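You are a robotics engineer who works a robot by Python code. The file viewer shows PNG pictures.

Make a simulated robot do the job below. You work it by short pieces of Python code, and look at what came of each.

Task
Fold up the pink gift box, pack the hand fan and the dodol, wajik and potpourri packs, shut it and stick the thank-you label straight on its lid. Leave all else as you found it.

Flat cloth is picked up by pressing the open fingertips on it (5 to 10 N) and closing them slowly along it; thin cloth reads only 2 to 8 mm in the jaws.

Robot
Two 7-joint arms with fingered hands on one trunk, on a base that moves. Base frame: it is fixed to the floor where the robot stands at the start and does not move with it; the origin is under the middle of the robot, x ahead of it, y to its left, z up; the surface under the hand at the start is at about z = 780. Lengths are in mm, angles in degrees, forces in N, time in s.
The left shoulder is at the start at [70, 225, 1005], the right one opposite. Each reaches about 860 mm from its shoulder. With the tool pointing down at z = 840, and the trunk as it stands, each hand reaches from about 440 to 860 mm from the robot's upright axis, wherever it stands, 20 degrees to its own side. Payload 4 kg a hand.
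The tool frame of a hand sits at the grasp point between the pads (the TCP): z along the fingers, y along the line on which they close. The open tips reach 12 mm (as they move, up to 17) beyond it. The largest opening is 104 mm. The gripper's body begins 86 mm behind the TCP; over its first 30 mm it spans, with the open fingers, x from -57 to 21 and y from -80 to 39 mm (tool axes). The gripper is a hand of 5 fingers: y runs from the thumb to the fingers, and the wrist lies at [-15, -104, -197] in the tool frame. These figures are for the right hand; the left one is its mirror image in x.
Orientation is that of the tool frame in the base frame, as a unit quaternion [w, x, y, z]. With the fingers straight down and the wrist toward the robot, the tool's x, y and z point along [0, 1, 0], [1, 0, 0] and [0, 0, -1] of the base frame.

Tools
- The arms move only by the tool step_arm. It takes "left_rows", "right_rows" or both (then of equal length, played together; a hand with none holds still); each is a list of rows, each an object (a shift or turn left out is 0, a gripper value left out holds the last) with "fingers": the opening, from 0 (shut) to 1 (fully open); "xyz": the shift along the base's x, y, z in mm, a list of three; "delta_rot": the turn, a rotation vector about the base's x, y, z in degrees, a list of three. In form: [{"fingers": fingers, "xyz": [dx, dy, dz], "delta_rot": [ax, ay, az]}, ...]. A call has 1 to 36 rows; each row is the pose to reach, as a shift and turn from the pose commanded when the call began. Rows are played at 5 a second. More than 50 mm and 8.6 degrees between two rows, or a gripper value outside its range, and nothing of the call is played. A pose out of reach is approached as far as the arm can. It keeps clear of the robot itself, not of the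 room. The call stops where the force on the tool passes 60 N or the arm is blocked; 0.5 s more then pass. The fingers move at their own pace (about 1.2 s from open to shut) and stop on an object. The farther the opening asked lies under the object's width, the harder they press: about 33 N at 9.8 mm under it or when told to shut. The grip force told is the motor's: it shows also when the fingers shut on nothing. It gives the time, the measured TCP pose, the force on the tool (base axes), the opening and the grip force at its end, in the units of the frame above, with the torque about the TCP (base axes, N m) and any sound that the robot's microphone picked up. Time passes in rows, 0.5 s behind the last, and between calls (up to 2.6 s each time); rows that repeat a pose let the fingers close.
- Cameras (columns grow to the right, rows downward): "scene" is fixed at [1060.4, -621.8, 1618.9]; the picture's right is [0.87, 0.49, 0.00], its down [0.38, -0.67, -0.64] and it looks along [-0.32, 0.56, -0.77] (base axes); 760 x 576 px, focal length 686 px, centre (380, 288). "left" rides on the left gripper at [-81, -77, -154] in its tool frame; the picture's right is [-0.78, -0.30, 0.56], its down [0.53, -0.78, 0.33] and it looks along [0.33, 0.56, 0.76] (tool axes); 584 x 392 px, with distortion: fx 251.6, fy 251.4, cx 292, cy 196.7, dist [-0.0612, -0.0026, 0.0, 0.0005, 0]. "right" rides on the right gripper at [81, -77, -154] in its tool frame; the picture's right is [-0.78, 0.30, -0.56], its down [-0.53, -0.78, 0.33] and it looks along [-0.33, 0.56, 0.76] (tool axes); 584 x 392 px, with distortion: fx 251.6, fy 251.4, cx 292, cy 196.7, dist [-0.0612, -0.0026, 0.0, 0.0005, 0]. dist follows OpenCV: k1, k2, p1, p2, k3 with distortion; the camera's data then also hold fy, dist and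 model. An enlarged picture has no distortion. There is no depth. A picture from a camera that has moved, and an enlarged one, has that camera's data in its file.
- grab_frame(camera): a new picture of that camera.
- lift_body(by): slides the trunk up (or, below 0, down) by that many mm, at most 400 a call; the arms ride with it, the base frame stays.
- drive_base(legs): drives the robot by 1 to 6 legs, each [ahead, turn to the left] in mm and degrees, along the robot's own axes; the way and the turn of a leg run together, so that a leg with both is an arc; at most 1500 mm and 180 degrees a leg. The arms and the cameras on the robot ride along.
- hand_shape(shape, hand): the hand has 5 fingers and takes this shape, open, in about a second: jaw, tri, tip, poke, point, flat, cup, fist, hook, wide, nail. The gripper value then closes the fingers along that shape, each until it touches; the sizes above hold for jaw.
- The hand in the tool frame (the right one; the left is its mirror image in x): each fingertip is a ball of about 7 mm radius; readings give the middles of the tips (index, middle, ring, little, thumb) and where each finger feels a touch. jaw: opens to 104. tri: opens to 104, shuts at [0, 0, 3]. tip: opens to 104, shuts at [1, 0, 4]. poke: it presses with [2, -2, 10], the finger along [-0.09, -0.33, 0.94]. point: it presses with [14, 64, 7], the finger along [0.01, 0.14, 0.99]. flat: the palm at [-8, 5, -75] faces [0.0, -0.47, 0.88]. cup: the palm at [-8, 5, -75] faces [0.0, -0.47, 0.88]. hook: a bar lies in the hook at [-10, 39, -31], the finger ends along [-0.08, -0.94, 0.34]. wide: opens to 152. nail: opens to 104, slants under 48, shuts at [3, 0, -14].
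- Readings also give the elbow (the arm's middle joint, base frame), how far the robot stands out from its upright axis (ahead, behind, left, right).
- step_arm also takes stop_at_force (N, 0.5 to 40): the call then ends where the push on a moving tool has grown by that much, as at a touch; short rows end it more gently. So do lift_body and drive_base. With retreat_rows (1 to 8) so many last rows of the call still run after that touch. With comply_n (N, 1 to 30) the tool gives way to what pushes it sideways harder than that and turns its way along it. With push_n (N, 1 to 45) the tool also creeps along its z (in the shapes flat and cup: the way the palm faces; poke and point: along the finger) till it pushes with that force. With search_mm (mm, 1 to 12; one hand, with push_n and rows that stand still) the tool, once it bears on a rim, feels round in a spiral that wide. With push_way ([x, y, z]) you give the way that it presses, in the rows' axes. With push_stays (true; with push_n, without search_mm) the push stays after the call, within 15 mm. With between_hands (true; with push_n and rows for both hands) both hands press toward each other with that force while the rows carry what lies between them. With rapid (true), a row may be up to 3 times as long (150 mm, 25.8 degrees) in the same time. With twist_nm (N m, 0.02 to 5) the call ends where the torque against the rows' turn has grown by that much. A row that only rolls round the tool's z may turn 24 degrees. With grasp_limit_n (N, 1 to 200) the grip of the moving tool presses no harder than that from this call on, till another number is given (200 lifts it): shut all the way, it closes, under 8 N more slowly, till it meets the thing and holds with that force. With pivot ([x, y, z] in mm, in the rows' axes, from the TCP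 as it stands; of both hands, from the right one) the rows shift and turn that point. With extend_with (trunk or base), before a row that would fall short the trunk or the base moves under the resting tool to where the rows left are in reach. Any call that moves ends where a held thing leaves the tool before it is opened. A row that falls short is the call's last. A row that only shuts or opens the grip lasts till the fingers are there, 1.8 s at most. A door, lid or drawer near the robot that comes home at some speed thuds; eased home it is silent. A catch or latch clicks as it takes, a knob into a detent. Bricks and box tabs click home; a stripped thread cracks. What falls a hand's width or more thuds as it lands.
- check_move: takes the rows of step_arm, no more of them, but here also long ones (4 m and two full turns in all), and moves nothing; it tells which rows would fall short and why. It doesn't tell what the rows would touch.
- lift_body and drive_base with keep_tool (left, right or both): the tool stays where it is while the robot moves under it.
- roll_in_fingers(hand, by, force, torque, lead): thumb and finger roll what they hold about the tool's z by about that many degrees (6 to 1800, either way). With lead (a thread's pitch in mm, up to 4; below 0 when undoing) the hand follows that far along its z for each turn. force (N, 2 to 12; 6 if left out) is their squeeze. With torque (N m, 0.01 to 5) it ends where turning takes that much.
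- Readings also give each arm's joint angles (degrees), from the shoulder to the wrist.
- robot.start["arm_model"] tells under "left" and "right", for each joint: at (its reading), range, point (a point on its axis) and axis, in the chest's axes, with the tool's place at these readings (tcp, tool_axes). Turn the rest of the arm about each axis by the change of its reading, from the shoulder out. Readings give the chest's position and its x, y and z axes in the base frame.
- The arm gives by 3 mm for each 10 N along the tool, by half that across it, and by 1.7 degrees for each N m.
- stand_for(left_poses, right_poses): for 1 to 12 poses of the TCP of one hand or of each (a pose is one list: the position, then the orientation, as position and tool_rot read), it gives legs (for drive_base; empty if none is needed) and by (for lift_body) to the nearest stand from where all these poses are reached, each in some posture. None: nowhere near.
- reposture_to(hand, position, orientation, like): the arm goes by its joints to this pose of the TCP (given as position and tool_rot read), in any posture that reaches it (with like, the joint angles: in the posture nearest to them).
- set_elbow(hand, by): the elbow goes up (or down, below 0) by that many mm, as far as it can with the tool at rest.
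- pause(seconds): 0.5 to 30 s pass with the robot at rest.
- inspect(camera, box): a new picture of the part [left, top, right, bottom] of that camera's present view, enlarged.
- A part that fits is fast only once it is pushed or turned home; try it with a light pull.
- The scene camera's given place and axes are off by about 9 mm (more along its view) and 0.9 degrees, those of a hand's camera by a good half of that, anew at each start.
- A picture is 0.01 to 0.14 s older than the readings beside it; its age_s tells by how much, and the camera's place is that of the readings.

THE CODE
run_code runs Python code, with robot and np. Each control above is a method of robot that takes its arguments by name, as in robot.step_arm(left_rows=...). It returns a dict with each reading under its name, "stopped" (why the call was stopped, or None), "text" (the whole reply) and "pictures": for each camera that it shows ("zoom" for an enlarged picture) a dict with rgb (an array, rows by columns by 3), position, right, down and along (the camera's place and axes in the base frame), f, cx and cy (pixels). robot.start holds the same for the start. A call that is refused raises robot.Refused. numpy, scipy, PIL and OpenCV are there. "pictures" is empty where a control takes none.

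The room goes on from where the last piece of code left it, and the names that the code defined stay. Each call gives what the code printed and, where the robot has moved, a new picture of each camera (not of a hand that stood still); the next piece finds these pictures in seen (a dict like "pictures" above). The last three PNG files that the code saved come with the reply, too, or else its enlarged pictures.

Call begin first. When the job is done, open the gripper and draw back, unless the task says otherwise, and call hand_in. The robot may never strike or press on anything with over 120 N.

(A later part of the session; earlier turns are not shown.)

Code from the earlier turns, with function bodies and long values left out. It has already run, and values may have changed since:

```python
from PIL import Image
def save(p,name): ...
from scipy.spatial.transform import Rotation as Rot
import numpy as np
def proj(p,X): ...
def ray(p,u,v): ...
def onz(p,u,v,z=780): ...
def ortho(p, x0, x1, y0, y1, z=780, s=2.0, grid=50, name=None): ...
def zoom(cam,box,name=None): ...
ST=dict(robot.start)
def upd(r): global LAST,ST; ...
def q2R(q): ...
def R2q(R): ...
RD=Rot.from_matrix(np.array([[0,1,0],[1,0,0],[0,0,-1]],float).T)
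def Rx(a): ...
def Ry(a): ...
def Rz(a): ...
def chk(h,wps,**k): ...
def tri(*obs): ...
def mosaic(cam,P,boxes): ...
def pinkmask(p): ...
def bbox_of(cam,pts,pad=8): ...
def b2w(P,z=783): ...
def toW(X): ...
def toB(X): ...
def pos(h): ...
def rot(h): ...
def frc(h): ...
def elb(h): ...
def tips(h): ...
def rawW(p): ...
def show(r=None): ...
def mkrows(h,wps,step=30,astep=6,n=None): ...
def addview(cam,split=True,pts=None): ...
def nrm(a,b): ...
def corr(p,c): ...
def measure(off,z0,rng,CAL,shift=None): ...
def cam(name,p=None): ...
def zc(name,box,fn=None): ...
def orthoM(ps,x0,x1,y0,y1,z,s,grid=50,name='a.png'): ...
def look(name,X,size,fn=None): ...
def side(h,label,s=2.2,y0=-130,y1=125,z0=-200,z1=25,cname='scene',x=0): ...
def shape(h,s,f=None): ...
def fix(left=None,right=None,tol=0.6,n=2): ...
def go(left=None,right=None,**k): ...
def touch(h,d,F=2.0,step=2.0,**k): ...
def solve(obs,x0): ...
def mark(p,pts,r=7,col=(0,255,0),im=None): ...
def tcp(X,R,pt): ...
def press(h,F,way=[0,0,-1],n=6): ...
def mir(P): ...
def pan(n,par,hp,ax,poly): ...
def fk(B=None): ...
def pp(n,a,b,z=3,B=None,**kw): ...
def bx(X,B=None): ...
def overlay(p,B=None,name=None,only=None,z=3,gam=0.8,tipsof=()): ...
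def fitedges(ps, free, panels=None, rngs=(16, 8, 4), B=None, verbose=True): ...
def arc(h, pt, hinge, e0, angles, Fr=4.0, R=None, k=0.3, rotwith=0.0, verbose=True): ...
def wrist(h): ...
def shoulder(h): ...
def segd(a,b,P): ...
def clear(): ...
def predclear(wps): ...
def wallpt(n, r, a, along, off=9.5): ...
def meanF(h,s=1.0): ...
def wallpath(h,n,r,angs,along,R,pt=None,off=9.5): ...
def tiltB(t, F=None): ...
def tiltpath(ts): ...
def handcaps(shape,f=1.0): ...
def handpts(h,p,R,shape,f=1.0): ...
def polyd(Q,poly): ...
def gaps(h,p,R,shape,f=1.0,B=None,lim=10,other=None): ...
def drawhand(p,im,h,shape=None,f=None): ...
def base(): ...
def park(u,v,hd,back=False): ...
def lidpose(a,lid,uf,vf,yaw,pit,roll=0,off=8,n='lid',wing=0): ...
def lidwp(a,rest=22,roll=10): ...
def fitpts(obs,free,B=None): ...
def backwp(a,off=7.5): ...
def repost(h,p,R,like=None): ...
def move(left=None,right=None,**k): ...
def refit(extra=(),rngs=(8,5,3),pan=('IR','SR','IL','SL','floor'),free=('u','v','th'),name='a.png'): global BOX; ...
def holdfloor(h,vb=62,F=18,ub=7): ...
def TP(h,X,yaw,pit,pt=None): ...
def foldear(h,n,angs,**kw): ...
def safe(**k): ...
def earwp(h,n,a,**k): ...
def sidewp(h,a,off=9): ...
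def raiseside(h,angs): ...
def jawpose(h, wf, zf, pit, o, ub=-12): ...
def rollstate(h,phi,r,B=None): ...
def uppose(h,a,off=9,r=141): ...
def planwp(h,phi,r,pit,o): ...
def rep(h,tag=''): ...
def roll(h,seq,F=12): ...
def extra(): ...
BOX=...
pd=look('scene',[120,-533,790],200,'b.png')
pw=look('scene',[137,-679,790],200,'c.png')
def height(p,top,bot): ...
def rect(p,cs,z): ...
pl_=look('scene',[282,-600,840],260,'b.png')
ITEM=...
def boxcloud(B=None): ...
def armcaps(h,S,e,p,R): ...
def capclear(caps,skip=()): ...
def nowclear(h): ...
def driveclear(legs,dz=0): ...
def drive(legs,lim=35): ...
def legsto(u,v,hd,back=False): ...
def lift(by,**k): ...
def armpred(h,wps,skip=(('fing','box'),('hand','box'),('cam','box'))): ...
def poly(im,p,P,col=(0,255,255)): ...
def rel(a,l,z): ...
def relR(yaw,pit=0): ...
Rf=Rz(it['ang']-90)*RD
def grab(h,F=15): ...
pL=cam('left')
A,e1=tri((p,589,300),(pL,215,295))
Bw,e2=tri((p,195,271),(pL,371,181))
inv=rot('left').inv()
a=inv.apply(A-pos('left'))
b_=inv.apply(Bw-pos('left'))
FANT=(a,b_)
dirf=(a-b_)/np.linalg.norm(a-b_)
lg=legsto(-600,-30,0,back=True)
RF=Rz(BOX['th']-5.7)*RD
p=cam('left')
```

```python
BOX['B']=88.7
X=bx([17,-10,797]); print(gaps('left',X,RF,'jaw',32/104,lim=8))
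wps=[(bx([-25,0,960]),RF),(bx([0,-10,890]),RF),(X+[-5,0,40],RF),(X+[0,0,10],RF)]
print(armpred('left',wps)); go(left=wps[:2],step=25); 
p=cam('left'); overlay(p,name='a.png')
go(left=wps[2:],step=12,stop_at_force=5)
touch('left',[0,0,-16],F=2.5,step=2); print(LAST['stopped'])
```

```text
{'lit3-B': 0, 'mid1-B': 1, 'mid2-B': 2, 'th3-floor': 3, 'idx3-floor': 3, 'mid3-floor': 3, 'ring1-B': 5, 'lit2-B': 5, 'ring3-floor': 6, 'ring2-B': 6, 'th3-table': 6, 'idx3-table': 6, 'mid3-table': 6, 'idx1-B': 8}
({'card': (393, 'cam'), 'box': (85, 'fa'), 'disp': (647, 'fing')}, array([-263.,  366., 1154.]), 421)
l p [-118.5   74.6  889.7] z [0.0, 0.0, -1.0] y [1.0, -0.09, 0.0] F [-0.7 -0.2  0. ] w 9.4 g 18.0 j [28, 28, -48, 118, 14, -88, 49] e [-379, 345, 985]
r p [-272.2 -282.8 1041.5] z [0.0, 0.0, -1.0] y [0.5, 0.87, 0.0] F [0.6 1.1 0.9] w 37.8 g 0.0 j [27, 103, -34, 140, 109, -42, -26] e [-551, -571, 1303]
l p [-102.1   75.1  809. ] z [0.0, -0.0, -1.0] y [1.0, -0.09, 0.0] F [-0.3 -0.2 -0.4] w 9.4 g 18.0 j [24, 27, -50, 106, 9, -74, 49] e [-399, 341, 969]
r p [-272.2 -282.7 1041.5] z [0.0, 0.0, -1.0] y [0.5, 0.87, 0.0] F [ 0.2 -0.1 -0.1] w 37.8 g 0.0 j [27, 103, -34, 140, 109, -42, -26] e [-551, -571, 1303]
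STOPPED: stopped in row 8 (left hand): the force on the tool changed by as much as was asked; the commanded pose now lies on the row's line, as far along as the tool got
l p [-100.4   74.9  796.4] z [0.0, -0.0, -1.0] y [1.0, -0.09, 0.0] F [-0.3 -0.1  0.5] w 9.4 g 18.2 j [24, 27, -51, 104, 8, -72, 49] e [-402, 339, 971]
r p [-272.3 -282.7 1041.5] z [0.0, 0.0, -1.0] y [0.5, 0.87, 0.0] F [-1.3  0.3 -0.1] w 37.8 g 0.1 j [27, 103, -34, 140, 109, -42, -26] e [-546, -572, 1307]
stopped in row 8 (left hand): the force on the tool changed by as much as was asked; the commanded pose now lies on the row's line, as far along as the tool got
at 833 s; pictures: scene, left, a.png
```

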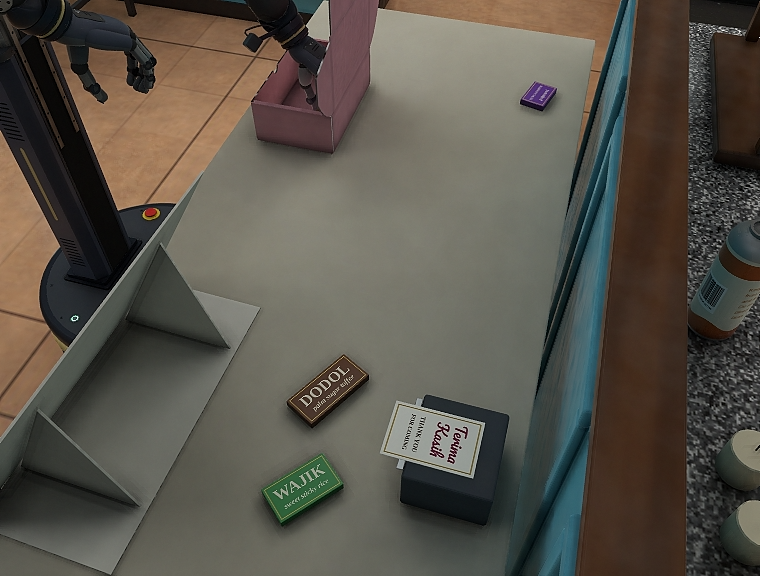

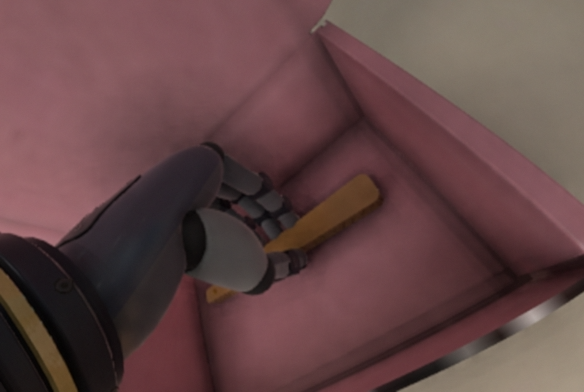

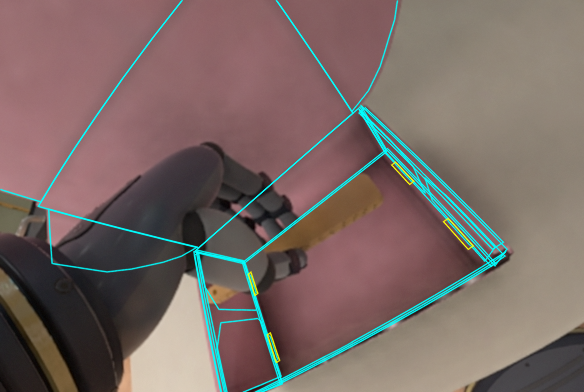

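```python
move(left=(None,None,29/104),hold=3,quiet=True); show()
go(left=(pos('left')+[-1,0,28],None),step=8)
for pit in (15,20,25,30):
    R=Rz(BOX['th'])*Ry(-pit)*RD
    for ub in (-8,45):
        X=tcp(bx([ub,-8,792]),R,[0,7.5,4]); 
        print(pit,ub,X,gaps('left',X,R,'jaw',0.05,lim=6))
p=cam('left'); Image.fromarray(p['rgb'].astype(np.uint8)).save('a.png')
```

```text
l p [-100.2   77.2  794.8] z [0.0, 0.0, -1.0] y [1.0, -0.09, 0.0] F [-0.1 -0.5  0.3] w 30.8 g 0.1 j [24, 27, -51, 104, 8, -72, 49] e [-403, 341, 967]
r p [-272.2 -282.8 1041.5] z [0.01, 0.0, -1.0] y [0.5, 0.87, 0.0] F [-0.4 -0.2 -0.3] w 37.8 g 0.1 j [27, 103, -34, 140, 109, -42, -26] e [-548, -571, 1308]
l p [-103.3   75.7  823.2] z [0.0, -0.0, -1.0] y [1.0, -0.09, 0.0] F [ 1.3  0.1 -0.9] w 30.2 g 0.0 j [25, 28, -50, 108, 10, -76, 49] e [-396, 340, 973]
r p [-272.2 -282.7 1041.5] z [0.0, 0.0, -1.0] y [0.5, 0.87, 0.0] F [ 0.6  0.8 -0.1] w 37.8 g 0.2 j [27, 103, -34, 140, 109, -42, -26] e [-546, -571, 1303]
15 -8 [-134.1   77.2  793.9] {'th3-floor': -2, 'th3-table': 1, 'mid3-floor': 2, 'th1-F': 2, 'idx3-floor': 3, 'mid3-table': 5, 'idx3-table': 6}
15 45 [-81.1  77.6 793.9] {'lit3-B': -7, 'th3-floor': -2, 'mid1-B': -1, 'mid2-B': 0, 'lit2-B': 1, 'th3-table': 1, 'mid3-floor': 2, 'idx3-floor': 3, 'idx1-B': 4, 'ring1-B': 5, 'idx2-B': 5, 'mid3-table': 5, 'ring2-B': 6, 'idx3-table': 6}
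20 -8 [-134.2   77.2  793.2] {'th1-F': -6, 'th3-floor': -4, 'th3-table': -1, 'idx3-floor': 3, 'mid3-floor': 3, 'idx3-table': 6, 'mid3-table': 6}
20 45 [-81.2  77.5 793.2] {'lit3-B': -5, 'th3-floor': -4, 'th3-table': -1, 'idx3-floor': 3, 'mid3-floor': 3, 'mid1-B': 3, 'mid2-B': 4, 'wrist-F': 5, 'lit2-B': 5, 'idx3-table': 6, 'mid3-table': 6}
25 -8 [-134.3   77.2  792.5] {'th1-F': -14, 'th3-floor': -5, 'th3-table': -2, 'palm-F': 0, 'idx3-floor': 3, 'mid3-floor': 3, 'th2-F': 4, 'mid3-table': 6}
25 45 [-81.3  77.5 792.5] {'wrist-F': -8, 'th3-floor': -5, 'lit3-B': -2, 'th3-table': -2, 'idx3-floor': 3, 'mid3-floor': 3, 'mid3-table': 6}
30 -8 [-134.3   77.2  791.7] {'th1-F': -14, 'th3-floor': -7, 'palm-F': -6, 'th3-table': -4, 'th2-F': 1, 'idx3-floor': 3, 'mid3-floor': 3}
30 45 [-81.3  77.5 791.7] {'wrist-F': -19, 'th3-floor': -7, 'th3-table': -4, 'palm-F': -3, 'lit3-B': 1, 'idx3-floor': 3, 'mid3-floor': 3}
at 836 s; pictures: scene, left, a.png
```

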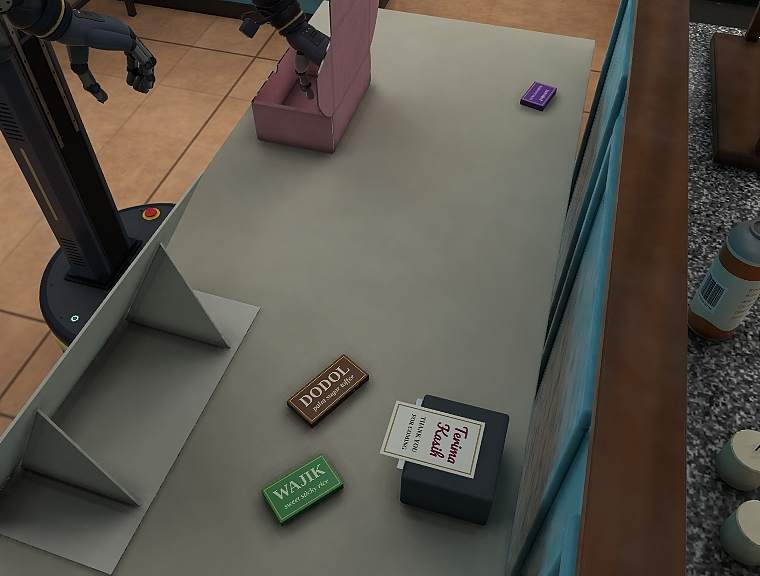

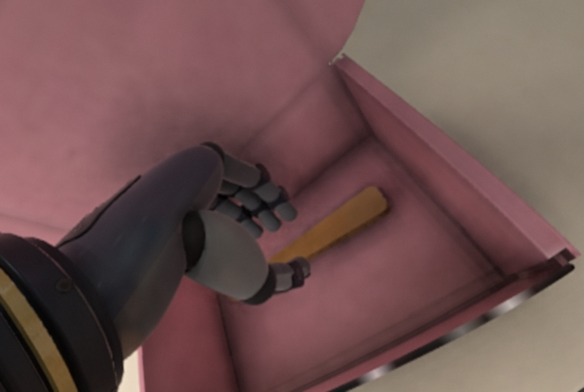

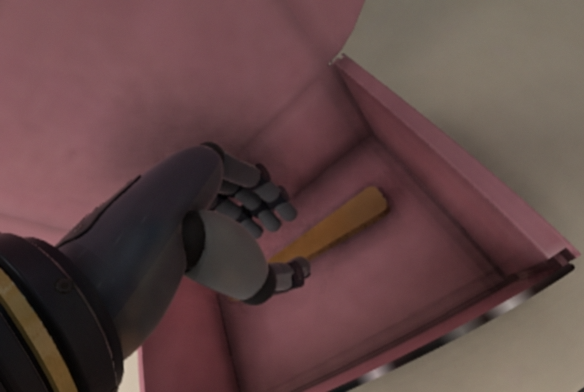

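```python
def skipf(g): return {k:v for k,v in g.items() if not k.endswith(('table',))}
for yaw in (0,12,20):
  for pit in (12,17):
    R=Rz(BOX['th']+yaw)*Ry(-pit)*RD
    for ub in (-4,43):
        X=tcp(bx([ub,-5,794]),R,[-6,7.5,4]); 
        print(yaw,pit,ub,X,skipf(gaps('left',X,R,'jaw',0.05,lim=6)))
p=cam('left'); print([np.round(Rz(-BOX['th']).apply(onz(p,*c,796)-bx([0,0,780])),1) for c in [(376,186),(389,203),(272,258)]])
```

```text
0 12 -4 [-130.    86.2  796.4] {'th3-floor': 1, 'mid3-floor': 4, 'idx3-floor': 5}
0 12 43 [-83.   86.5 796.4] {'lit3-B': -7, 'mid1-B': -2, 'mid2-B': -1, 'th3-floor': 1, 'lit2-B': 1, 'mid3-floor': 4, 'ring1-B': 4, 'idx1-B': 4, 'idx3-floor': 5, 'idx2-B': 5, 'ring2-B': 5}
0 17 -4 [-130.2   86.2  795.6] {'th3-floor': -1, 'idx3-floor': 5, 'mid3-floor': 5, 'th1-F': 5}
0 17 43 [-83.2  86.5 795.6] {'lit3-B': -4, 'th3-floor': -1, 'mid1-B': 3, 'mid2-B': 4, 'idx3-floor': 5, 'mid3-floor': 5, 'lit2-B': 5}
12 12 -4 [-131.1   84.4  796.4] {'th3-floor': 1, 'mid3-floor': 4, 'idx3-floor': 5}
12 12 43 [-84.1  84.7 796.4] {'th3-floor': 1, 'mid1-B': 2, 'mid2-B': 3, 'mid3-floor': 4, 'idx1-B': 4, 'lit3-B': 4, 'idx3-floor': 5, 'idx2-B': 5}
12 17 -4 [-131.3   84.3  795.6] {'th3-floor': -1, 'th1-F': 4, 'idx3-floor': 5, 'mid3-floor': 5}
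12 17 43 [-84.3  84.7 795.6] {'th3-floor': -1, 'idx3-floor': 5, 'mid3-floor': 5}
20 12 -4 [-131.6   83.   796.4] {'th3-floor': 1, 'mid3-floor': 4, 'idx3-floor': 5}
20 12 43 [-84.6  83.4 796.4] {'th3-floor': 1, 'mid3-floor': 4, 'idx3-floor': 5, 'idx1-B': 5, 'mid1-B': 5, 'idx2-B': 6}
20 17 -4 [-131.7   83.   795.6] {'th3-floor': -1, 'idx3-floor': 5, 'mid3-floor': 5, 'th1-F': 5}
20 17 43 [-84.7  83.3 795.6] {'th3-floor': -1, 'idx3-floor': 5, 'mid3-floor': 5}
[array([ 21.7, -83.1,  16. ]), array([  4.2, -82.7,  16. ]), array([26.2, 26.1, 16. ])]
at 836 s; pictures: none, as the robot has not moved
```

```python
R=Rz(BOX['th']+12)*Ry(-12)*RD
P=lambda ub,z: tcp(bx([ub,-9,z]),R,[-6,7.5,4])
go(left=[(P(-6,822),R,0.05),(P(-6,801),R)],step=8,hold=2)
touch('left',[0,0,-10],F=2,step=1.5); z0=pos('left')[2]; print(tips('left'))
p1=pos('left')+[0,0,1.2]; move(left=(p1,None),quiet=True)
X=P(43,794); X[2]=p1[2]
move(left=(X,R),step=4,stop_at_force=3,hold=1); print(LAST['stopped'])
go(left=[(pos('left')+[-12,0,3],None),(pos('left')+[-30,0,60],None)],step=15)
p=cam('left'); overlay(p,name='a.png',only=['floor'])
```

```text
l p [-134.2   79.6  804.4] z [0.2, 0.05, -0.98] y [0.96, 0.2, 0.21] F [ 0.2  0.3 -0.2] w 7.0 g 0.1 j [14, 24, -54, 111, -20, -81, 70] e [-448, 322, 944]
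r p [-272.3 -282.7 1041.6] z [0.01, 0.0, -1.0] y [0.5, 0.87, 0.0] F [-0.1  0.1 -0.2] w 37.8 g 0.1 j [27, 103, -34, 140, 109, -42, -26] e [-546, -572, 1307]
STOPPED: stopped in row 7 (left hand): the force on the tool changed by as much as was asked; the commanded pose now lies on the row's line, as far along as the tool got
l p [-134.3   80.3  798. ] z [0.2, 0.05, -0.98] y [0.96, 0.2, 0.21] F [ 0.2 -0.3  1.7] w 4.5 g 0.1 j [14, 24, -54, 110, -21, -80, 70] e [-452, 322, 942]
r p [-272.4 -282.8 1041.5] z [0.01, 0.0, -1.0] y [0.5, 0.87, 0.0] F [0.2 0.1 0.3] w 37.8 g 0.0 j [27, 103, -34, 140, 109, -42, -26] e [-546, -572, 1307]
[[-123.3   76.6  796.6]
 [-126.6   93.1  796.2]
 [-130.8  109.7  799.5]
 [-134.5  122.7  812.4]
 [-142.9   78.1  793.2]]
l p [-84.8  80.3 799.3] z [0.2, 0.05, -0.98] y [0.96, 0.2, 0.21] F [-0.3 -0.4  1.2] w 5.5 g 0.1 j [19, 21, -52, 103, -16, -77, 68] e [-419, 307, 950]
r p [-272.1 -282.9 1041.5] z [0.0, 0.0, -1.0] y [0.5, 0.87, 0.0] F [ 0.1 -0.1 -0.6] w 37.8 g 0.0 j [27, 103, -34, 140, 109, -42, -26] e [-546, -572, 1307]
None
l p [-113.9   81.3  858.7] z [0.21, 0.05, -0.98] y [0.95, 0.21, 0.21] F [0.5 1.1 0.7] w 5.5 g 0.0 j [18, 22, -50, 116, -16, -88, 64] e [-422, 315, 949]
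r p [-272.2 -282.8 1041.5] z [0.0, 0.0, -1.0] y [0.5, 0.87, 0.0] F [0.1 0.5 0.5] w 37.8 g 0.2 j [27, 103, -34, 140, 108, -42, -26] e [-547, -570, 1309]
at 846 s; pictures: scene, left, a.png
```

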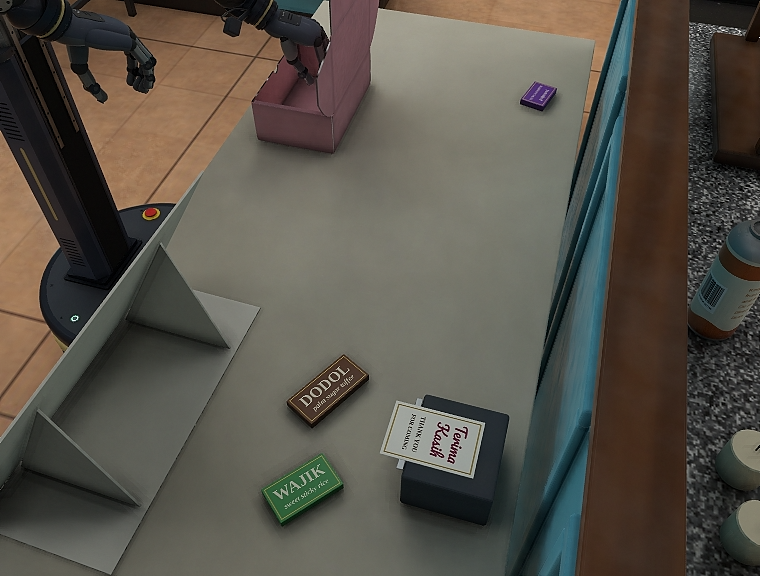

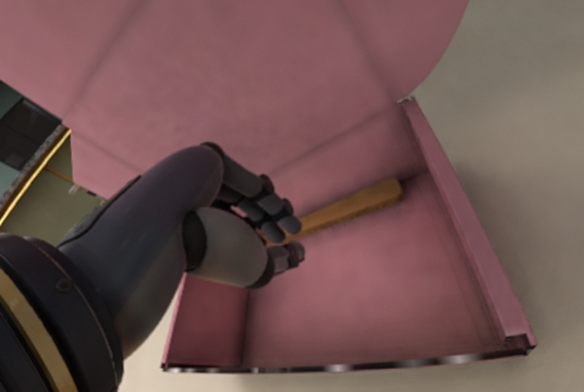

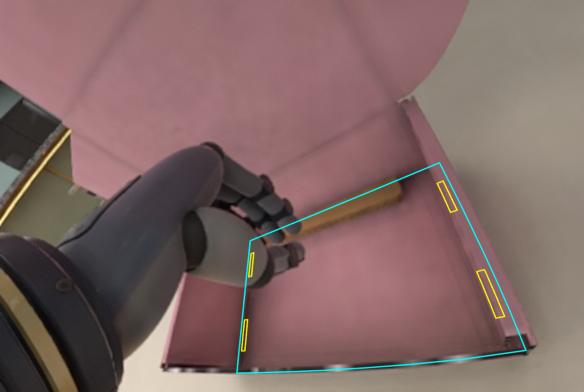

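```python
tob=lambda X: np.round(Rz(-BOX['th']).apply(np.array(X)-bx([0,0,780])),1)
print([tob(onz(p,*c,796)) for c in [(399,178),(402,192),(300,228)]])
go(left=[(bx([-20,0,930]),R),(rel(430,260,1030),relR(0),64/104)],step=25)
lift(170)
drive(legsto(-400,-313,-55)); show(); print(nowclear('left'))
it=ITEM['dodol']; Rd=Rz(it['ang']-90)*RD; Xd=np.r_[it['c'],792.5]
wps=[(Xd+[15,25,300],Rd),(Xd+[0,0,70],Rd),(Xd,Rd)]
print(armpred('left',wps,skip=())); chk('left',wps)
```

```text
[array([ 67.1, -85.2,  16. ]), array([ 51.3, -83.6,  16. ]), array([55.5, 27.7, 16. ])]
l p [-174.   236.9 1029.8] z [0.0, -0.0, -1.0] y [1.0, -0.0, 0.0] F [-0.5 -0.8  0.1] w 62.9 g 0.0 j [22, 50, -12, 139, 43, -102, 43] e [-430, 449, 1045]
r p [-272.2 -282.7 1041.5] z [0.0, 0.0, -1.0] y [0.5, 0.87, 0.0] F [ 0.5  0.6 -0.3] w 37.8 g 0.1 j [27, 103, -34, 140, 109, -42, -26] e [-548, -570, 1305]
shoulder z 1409.0 
{'card': (134, 'lfing'), 'box': (62, 'lua'), 'disp': (343, 'lfing')} (array([-400., -313.]), np.float64(-55.0))
base [-411.2 -309.7  -56.7] 
l p [  43.7 -531.5 1201. ] z [-0.0, 0.0, -1.0] y [0.55, -0.84, -0.0] F [ 0.1  0.1 -0.2] w 62.9 g 0.0 j [23, 50, -13, 139, 43, -102, 43] e [81, -195, 1215]
r p [-443.  -734.3 1210.8] z [0.0, -0.0, -1.0] y [1.0, 0.06, 0.0] F [-0.  -0.1 -0.2] w 37.8 g 0.0 j [27, 104, -34, 140, 109, -42, -26] e [-840, -664, 1474]
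{'card': (165, 'fing'), 'box': (184, 'ua'), 'disp': (351, 'fing')}
({'card': (55, 'fa'), 'box': (135, 'ua'), 'disp': (39, 'fing')}, array([  52., -222., 1176.]), 521)
every row is in reach
left fingertips at the last pose, as now bent (base frame): [[767.0, -235.0, 788.0], [771.0, -218.0, 788.0], [776.0, -202.0, 792.0], [781.0, -188.0, 804.0], [691.0, -210.0, 789.0]]
at 858 s; pictures: scene, right, left
```

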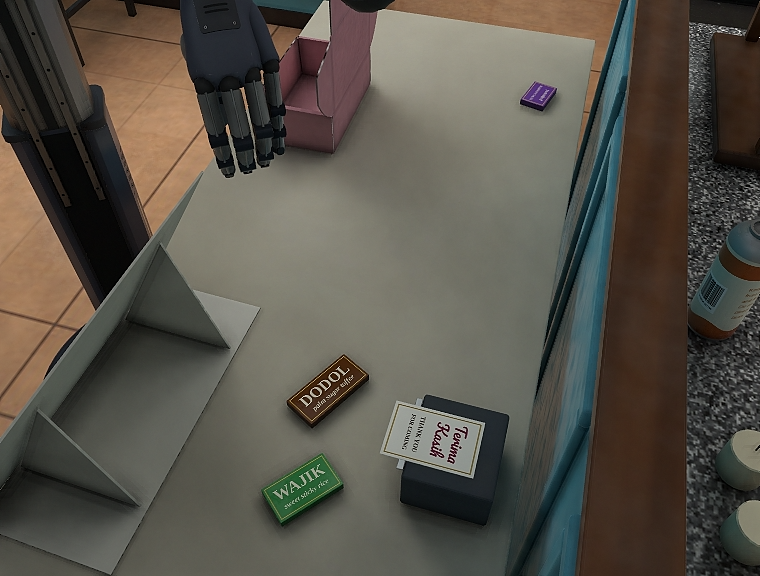

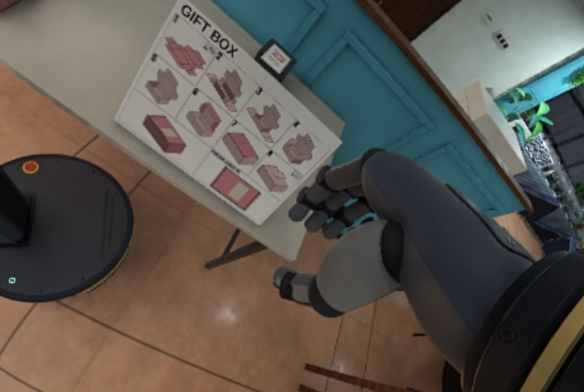

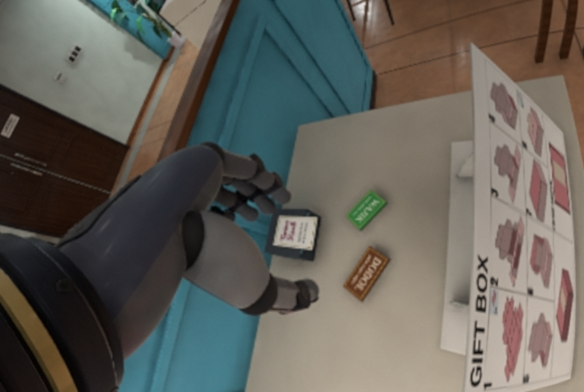

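```python
def gmove(h,p,R,seg=80,lim=45,**k):
    p0=pos(h).copy(); R0=rot(h); p=np.array(p,float); n=max(1,int(np.ceil(np.linalg.norm(p-p0)/seg))); rv=(R*R0.inv()).as_rotvec()
    for i in range(1,n+1):
        move(**{h:(p0+(p-p0)*i/n,Rot.from_rotvec(rv*i/n)*R0)},quiet=True,step=25,**k)
        c=capclear(armcaps(h,shoulder(h),elb(h),pos(h),rot(h))[:2]); m=min(c['card'][0],c['box'][0])
        if m<lim:
            upd(robot.set_elbow(hand=h,by=60)); c2=capclear(armcaps(h,shoulder(h),elb(h),pos(h),rot(h))[:2]); print('elbow up',c,c2)
            if min(c2['card'][0],c2['box'][0])<20: raise RuntimeError('clearance')
    fix(**{h:(p,R)}); print(nowclear(h),elb(h).round())
gmove('left',*wps[0]); gmove('left',Xd+[0,0,45],Rd)
def itemrect(n,L):
    it=ITEM[n]; a=Rz(it['ang']).apply([1,0,0]); b=Rz(it['ang']).apply([0,1,0]); c=np.r_[it['c'],780+it['H']]
    return [c+a*L/2*s+b*it['W']/2*t for s,t in[(1,1),(1,-1),(-1,-1),(-1,1)]]
p=look('left',Xd,260); im=p['rgb'].astype(np.uint8).copy(); poly(im,p,itemrect('dodol',108.5)); Image.fromarray(im).save('a.png'); show()
```

```text
{'card': (169, 'fing'), 'box': (121, 'ua'), 'disp': (222, 'fing')} [  45. -149. 1188.]
elbow up {'card': (39, 'fa'), 'box': (95, 'ua'), 'disp': (214, 'fa')} {'card': (54, 'fa'), 'box': (159, 'ua'), 'disp': (214, 'fa')}
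{'card': (53, 'fa'), 'box': (155, 'ua'), 'disp': (40, 'fing')} [  49. -196. 1182.]
l p [ 119.6 -533.5  838.1] z [-0.0, -0.0, -1.0] y [0.89, -0.46, -0.0] F [-0.5 -1.2 -0.3] w 62.9 g 0.0 j [18, 45, -58, 88, 2, -57, 89] e [49, -196, 1182]
r p [-443.6 -734.  1211.1] z [0.0, -0.0, -1.0] y [1.0, 0.06, 0.0] F [-0.7 -0.1 -0.1] w 37.8 g 0.1 j [27, 104, -34, 140, 109, -42, -26] e [-835, -661, 1474]
at 868 s; pictures: scene, left, a.png
```

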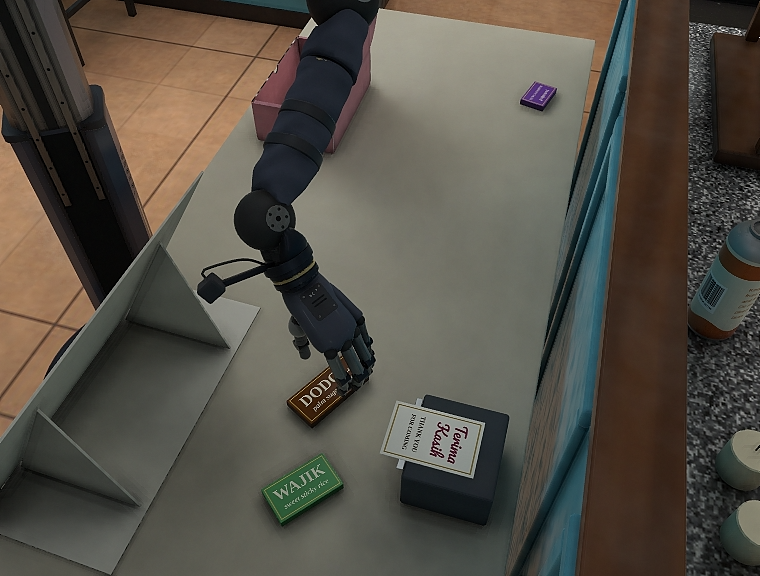

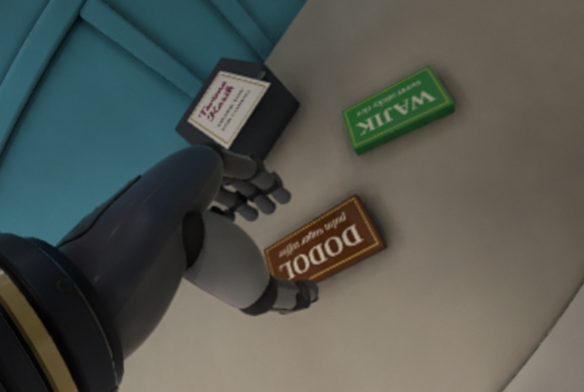

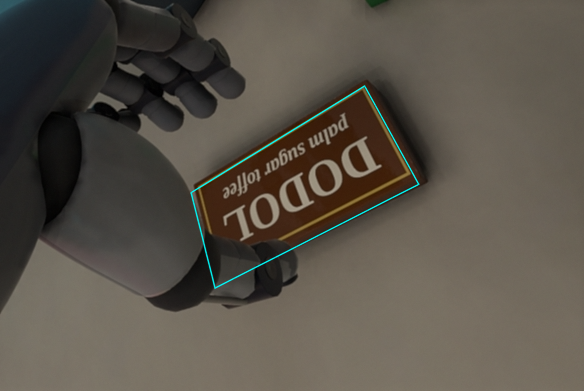

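```python
print(tri((p,367,80),(pd,294,473)),tri((p,426,182),(pd,161,355)),tri((p,191,186),(pd,597,215)))
print([onz(pd,*c,794) for c in [(294,473),(161,355),(597,215)]])
pW=zc('left',[325,50,475,170],'a.png'); pLb=zc('left',[165,45,315,170],'b.png')
```

```text
(array([ 117.1, -594.1,  796.6]), [1.1, 1.1]) (array([  71.5, -570.2,  794. ]), [1.3, 1.3]) (array([ 168.7, -498.9,  796.2]), [0.8, 0.8])
[array([ 117. , -591.8,  794. ]), array([  72.3, -569. ,  794. ]), array([ 168.4, -496.6,  794. ])]
at 868 s; pictures: a.png, b.png
```

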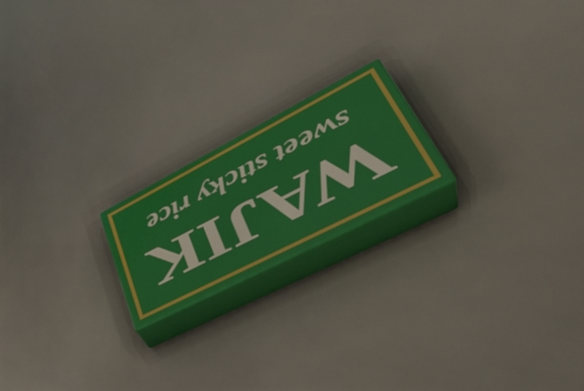

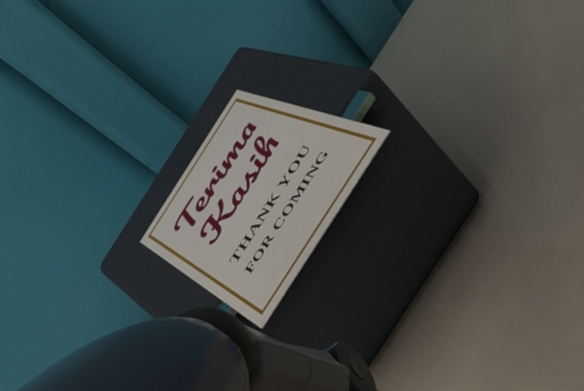

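```python
Wc=[tri((pW,*a),(pw,*b)) for a,b in [((381,59),(279,456)),((456,178),(183,296)),((135,330),(475,121)),((100,213),(576,269))]]
for x in Wc: print(x)
print('wajik c',np.mean([x[0] for x in Wc],0))
Lc=[tri((pLb,*a),(pl_,*b)) for a,b in [((391,130),(190,323)),((262,328),(250,133)),((140,242),(570,213)),((237,90),(527,414))]]
for x in Lc: print(x)
LAB0=np.array([x[0] for x in Lc])
Xd=np.array([119.9,-534.5,792.5])
go(left=(Xd+[0,0,20],Rd,68/104),step=12); print(nowclear('left'))
touch('left',Xd-pos('left'),F=3,step=2.5); print(tips('left'))
grab('left',20)
move(left=(pos('left')+[0,0,25],None),step=8,hold=3); print(LAST['left_touch'],nowclear('left'))
p=look('scene',Xd+[0,0,25],260,'a.png')
```

```text
(array([ 127.4, -729.5,  794.2]), [0.5, 0.5])
(array([  88.6, -697.2,  795.7]), [0.0, 0.0])
(array([ 145. , -629.5,  795.7]), [0.4, 0.4])
(array([ 184.1, -661.8,  795. ]), [0.7, 0.7])
wajik c [ 136.3 -679.5  795.1]
(array([ 224.5, -639.6,  857.1]), [1.4, 1.4])
(array([ 224.8, -564.7,  857.4]), [1.5, 1.5])
(array([ 338.3, -564.6,  857.1]), [1.7, 1.7])
(array([ 338.1, -639.8,  856.6]), [1.4, 1.4])
l p [ 119.2 -535.2  811.9] z [-0.0, 0.0, -1.0] y [0.88, -0.47, -0.0] F [ 0.   0.5 -0.1] w 66.8 g 0.1 j [18, 42, -58, 82, 0, -53, 89] e [40, -207, 1169]
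r p [-443.6 -734.  1211.1] z [0.0, -0.0, -1.0] y [1.0, 0.06, 0.0] F [ 0.1 -0.8  0.2] w 37.8 g 0.0 j [27, 104, -34, 140, 109, -42, -26] e [-836, -661, 1475]
{'card': (54, 'fa'), 'box': (156, 'ua'), 'disp': (40, 'fing')}
l p [ 120.9 -533.2  792. ] z [-0.0, 0.0, -1.0] y [0.88, -0.47, -0.0] F [ 0.7  0.4 -0.7] w 66.8 g 0.1 j [17, 40, -58, 78, -2, -50, 90] e [34, -212, 1159]
r p [-443.7 -734.  1211.1] z [0.0, -0.0, -1.0] y [1.0, 0.06, 0.0] F [-0.2  0.3  0.5] w 37.8 g 0.1 j [27, 104, -34, 140, 109, -42, -26] e [-838, -660, 1477]
[[ 153.2 -556.9  787.2]
 [ 162.1 -542.3  787.3]
 [ 169.7 -528.   792.1]
 [ 179.1 -515.9  803.6]
 [  84.3 -513.3  788.9]]
l p [ 120.8 -533.3  792. ] z [-0.0, -0.0, -1.0] y [0.88, -0.47, -0.0] F [-0.4 -0.2 -0.2] w 43.3 g 19.5 j [17, 40, -58, 78, -2, -50, 90] e [34, -212, 1159]
r p [-443.6 -734.  1211.1] z [0.0, -0.0, -1.0] y [1.0, 0.06, 0.0] F [-0.   0.2  0.9] w 37.8 g 0.0 j [27, 104, -34, 140, 109, -42, -26] e [-838, -660, 1477]
touch [[-5.8, 24.7, 3.8], [10.9, 23.5, 3.7], [27.4, 24.4, -0.4], None, [-1.6, -26.9, 3.3]]
l p [ 122.5 -531.9  818.4] z [-0.0, 0.0, -1.0] y [0.88, -0.47, -0.0] F [ 0.4  0.6 -1.5] w 42.6 g 19.3 j [18, 43, -58, 84, 0, -54, 90] e [44, -204, 1172]
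r p [-443.6 -734.1 1211.1] z [0.0, -0.0, -1.0] y [1.0, 0.06, 0.0] F [ 0.1 -0.1 -0.9] w 37.8 g 0.1 j [27, 104, -34, 140, 109, -42, -26] e [-837, -662, 1477]
[[-6.2, 25.8, 3.9], [10.9, 23.9, 4.5], [27.4, 23.6, -0.9], None, [0.1, -26.9, 2.8]] {'card': (57, 'fa'), 'box': (156, 'ua'), 'disp': (37, 'fing')}
at 876 s; pictures: scene, left, a.png
```

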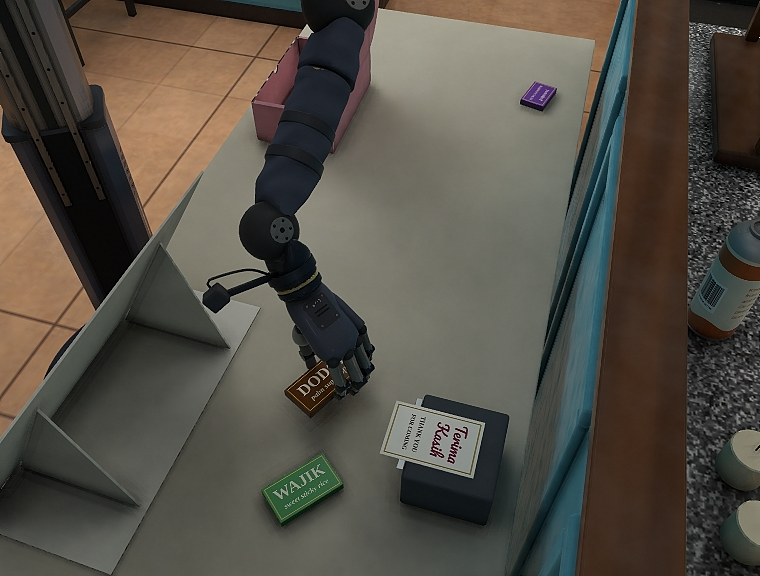

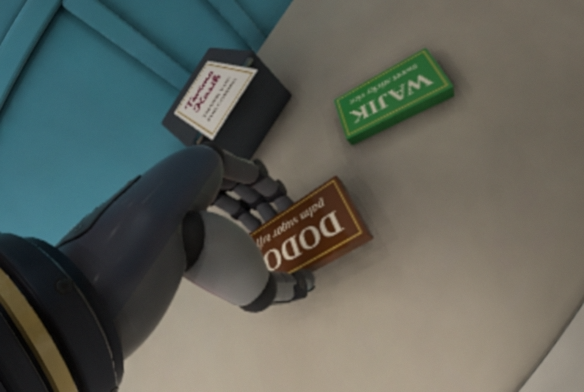

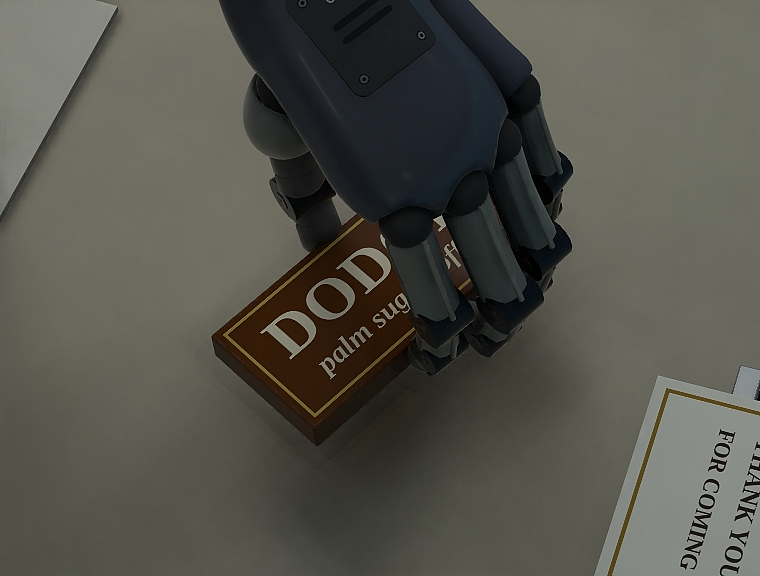

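```python
pL=cam('left')
def intool(X,h='left'): return np.round(rot(h).inv().apply(np.array(X)-pos(h)),1)
c1=tri((p,314,432),(pL,335,176)); c2=tri((p,211,337),(pL,369,236)); print(intool(c1[0]),intool(c2[0]),c1[1],c2[1])
gmove('left',Xd+[15,25,160],Rd,seg=70); gmove('left',rel(450,330,1190),relR(0),seg=110)
drive(legsto(-600,-30,0,back=True)); lift(-170); show()
```

```text
[-55.4  23.9  -1.3] [-56.2 -27.6  -1.7] [1.1, 1.1] [0.5, 0.5]
{'card': (91, 'cam'), 'box': (177, 'ua'), 'disp': (95, 'fing')} [  85. -153. 1245.]
{'card': (203, 'fing'), 'box': (269, 'ua'), 'disp': (319, 'fing')} [ 110. -100. 1383.]
{'card': (154, 'lfing'), 'box': (64, 'lfing'), 'disp': (319, 'lfing')} (array([-600.,  -30.]), np.float64(0.0))
base [-595.8  -36.     1.3] 
shoulder z 1242.0 
l p [-157.4  304.3 1019.4] z [0.0, -0.0, -1.0] y [1.0, 0.02, 0.0] F [ 0.  -1.2 -0.1] w 42.5 g 20.1 j [36, 84, -39, 132, 56, -66, 52] e [-499, 519, 1212]
r p [-260.8 -289.4 1040.4] z [0.01, 0.0, -1.0] y [0.48, 0.88, 0.0] F [-0.5 -0.4 -0.2] w 37.8 g 0.0 j [26, 104, -33, 140, 109, -42, -26] e [-529, -584, 1307]
at 891 s; pictures: scene, right, left
```

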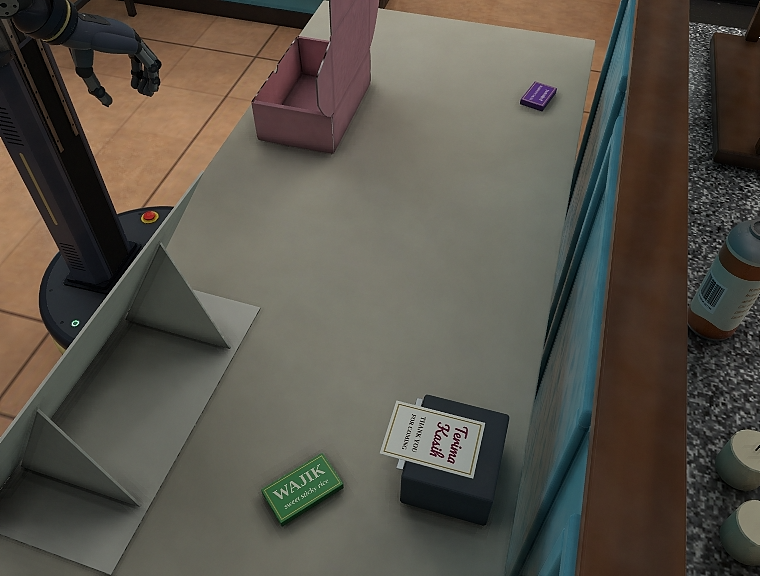

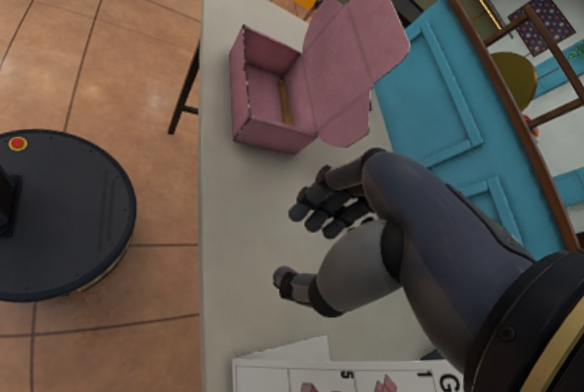

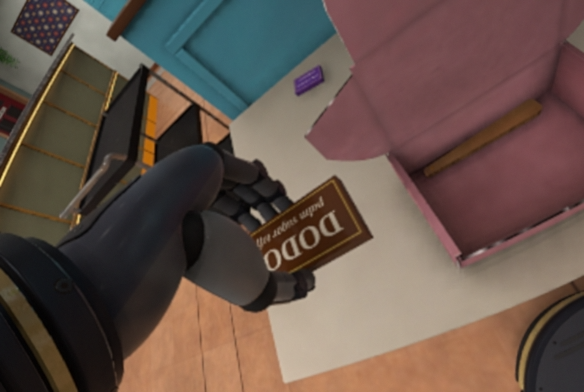

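```python
RP=Rz(BOX['th']-90)*RD
X=bx([-3,50,796]); print(skipf(gaps('left',X,RP,'jaw',62/104,lim=8)))
wps=[(bx([-50,90,960]),Rz(-60)*RD),(bx([-10,40,905]),RP),(bx([-3,42,850]),RP),(X+[0,0,12],RP)]
print(armpred('left',wps,skip=(('fing','box'),))); chk('left',wps)
```

```text
{'th3-floor': 2, 'idx3-floor': 2, 'mid3-floor': 2, 'ring3-floor': 6}
({'card': (488, 'fing'), 'box': (3, 'hand'), 'disp': (684, 'fing')}, array([-309.,  421., 1159.]), 489)
every row is in reach
left fingertips at the last pose, as now bent (base frame): [[340.0, 341.0, 804.0], [356.0, 345.0, 804.0], [373.0, 349.0, 808.0], [385.0, 357.0, 820.0], [331.0, 402.0, 805.0]]
at 891 s; pictures: scene
```

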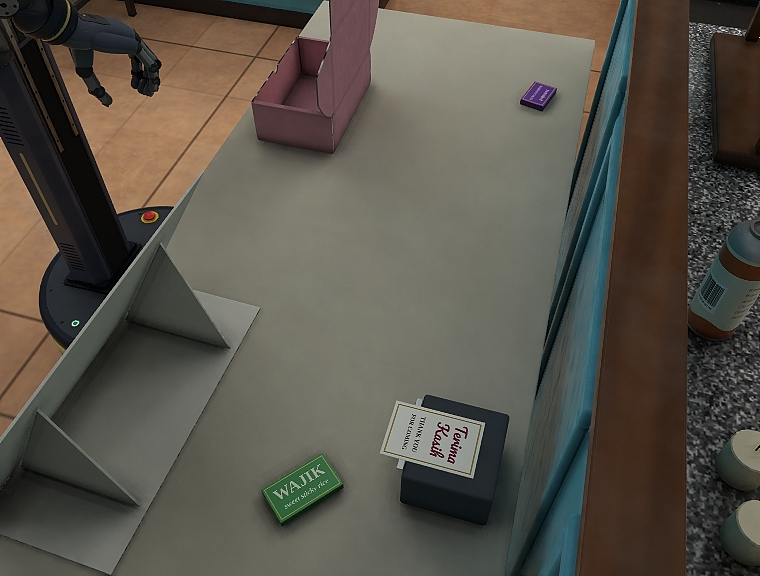

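```python
go(left=wps[:2],step=25); print(nowclear('left'))
go(left=wps[2:],step=10,stop_at_force=5); print(LAST['stopped'])
if not LAST['stopped']:
    touch('left',[0,0,-17],F=2.5,step=2)
p=cam('left'); overlay(p,name='a.png',only=['floor'])
p=cam('right'); overlay(p,name='b.png',only=['floor','F','SL','SR'])
```

```text
l p [-127.9  125.7  905.7] z [0.0, 0.01, -1.0] y [0.01, -1.0, -0.01] F [ 0.5 -0.7 -0.4] w 42.1 g 19.6 j [45, 46, -53, 100, 89, -72, -51] e [-358, 422, 1081]
r p [-259.9 -288.7 1039.3] z [0.0, 0.0, -1.0] y [0.48, 0.88, 0.0] F [-0.5 -0.6 -0.1] w 37.8 g 0.2 j [26, 104, -33, 140, 108, -42, -26] e [-531, -585, 1307]
{'card': (488, 'fing'), 'box': (20, 'fing'), 'disp': (689, 'fing')}
l p [-120.2  136.3  807.9] z [0.01, -0.0, -1.0] y [0.01, -1.0, 0.0] F [-0.2 -0.1 -0.8] w 42.3 g 20.0 j [39, 43, -56, 88, 88, -64, -64] e [-370, 405, 1050]
r p [-259.9 -288.6 1039.3] z [0.0, 0.0, -1.0] y [0.48, 0.88, 0.0] F [-0.7  0.8  0.3] w 37.8 g 0.0 j [26, 104, -33, 140, 108, -42, -26] e [-531, -585, 1307]
None
STOPPED: stopped in row 5 (left hand): the force on the tool changed by as much as was asked; the commanded pose now lies on the row's line, as far along as the tool got
l p [-119.9  136.1  801.5] z [0.01, -0.01, -1.0] y [0.01, -1.0, 0.01] F [-0.4 -0.6  0.3] w 42.5 g 19.8 j [38, 42, -56, 87, 88, -63, -65] e [-367, 403, 1046]
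r p [-260.2 -288.7 1039.3] z [0.0, 0.0, -1.0] y [0.48, 0.88, 0.0] F [0.3 0.5 0.9] w 37.8 g 0.0 j [26, 104, -33, 140, 108, -42, -26] e [-531, -585, 1307]
at 904 s; pictures: scene, left, a.png, b.png
```

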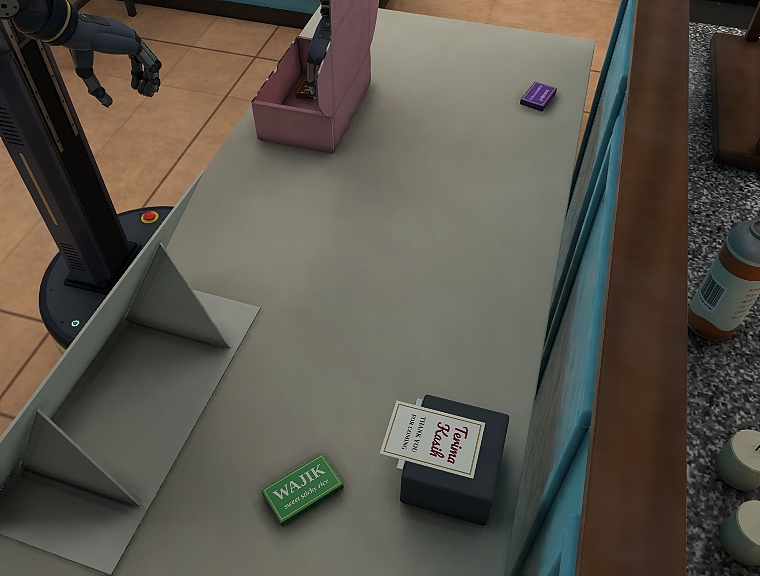

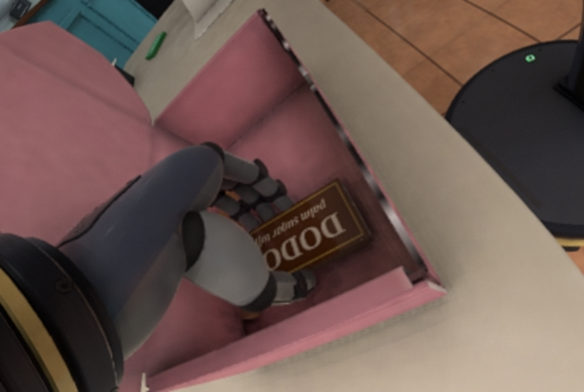

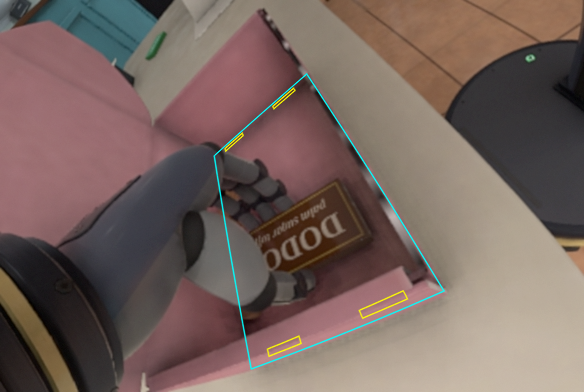

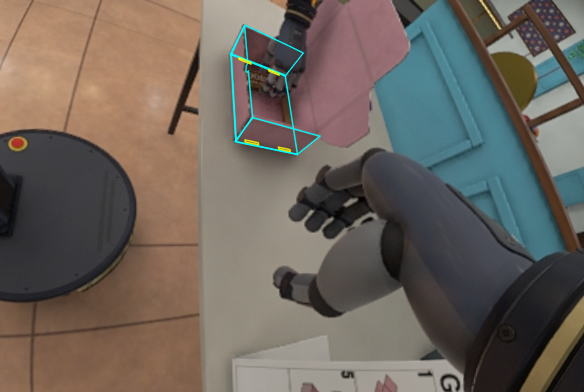

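```python
move(left=(pos('left')+[-6,0,1.5],None),step=3,quiet=True)
touch('left',[0,0,-12],F=2.5,step=1.5)
p=zc('left',[200,130,420,320],'a.png')
p=look('right',bx([0,20,800]),260,'b.png')
```

```text
STOPPED: stopped in row 7 (left hand): the force on the tool changed by as much as was asked; the commanded pose now lies on the row's line, as far along as the tool got
l p [-125.9  136.2  795.3] z [0.01, -0.0, -1.0] y [0.01, -1.0, 0.0] F [ 1.4 -0.5  0.2] w 42.2 g 20.6 j [37, 42, -56, 88, 87, -63, -64] e [-374, 402, 1042]
r p [-260.  -288.7 1039.3] z [0.0, 0.0, -1.0] y [0.48, 0.88, 0.0] F [-0.5  0.   0.9] w 37.8 g 0.1 j [26, 104, -34, 140, 108, -42, -26] e [-531, -585, 1307]
at 907 s; pictures: scene, left, a.png, b.png
```

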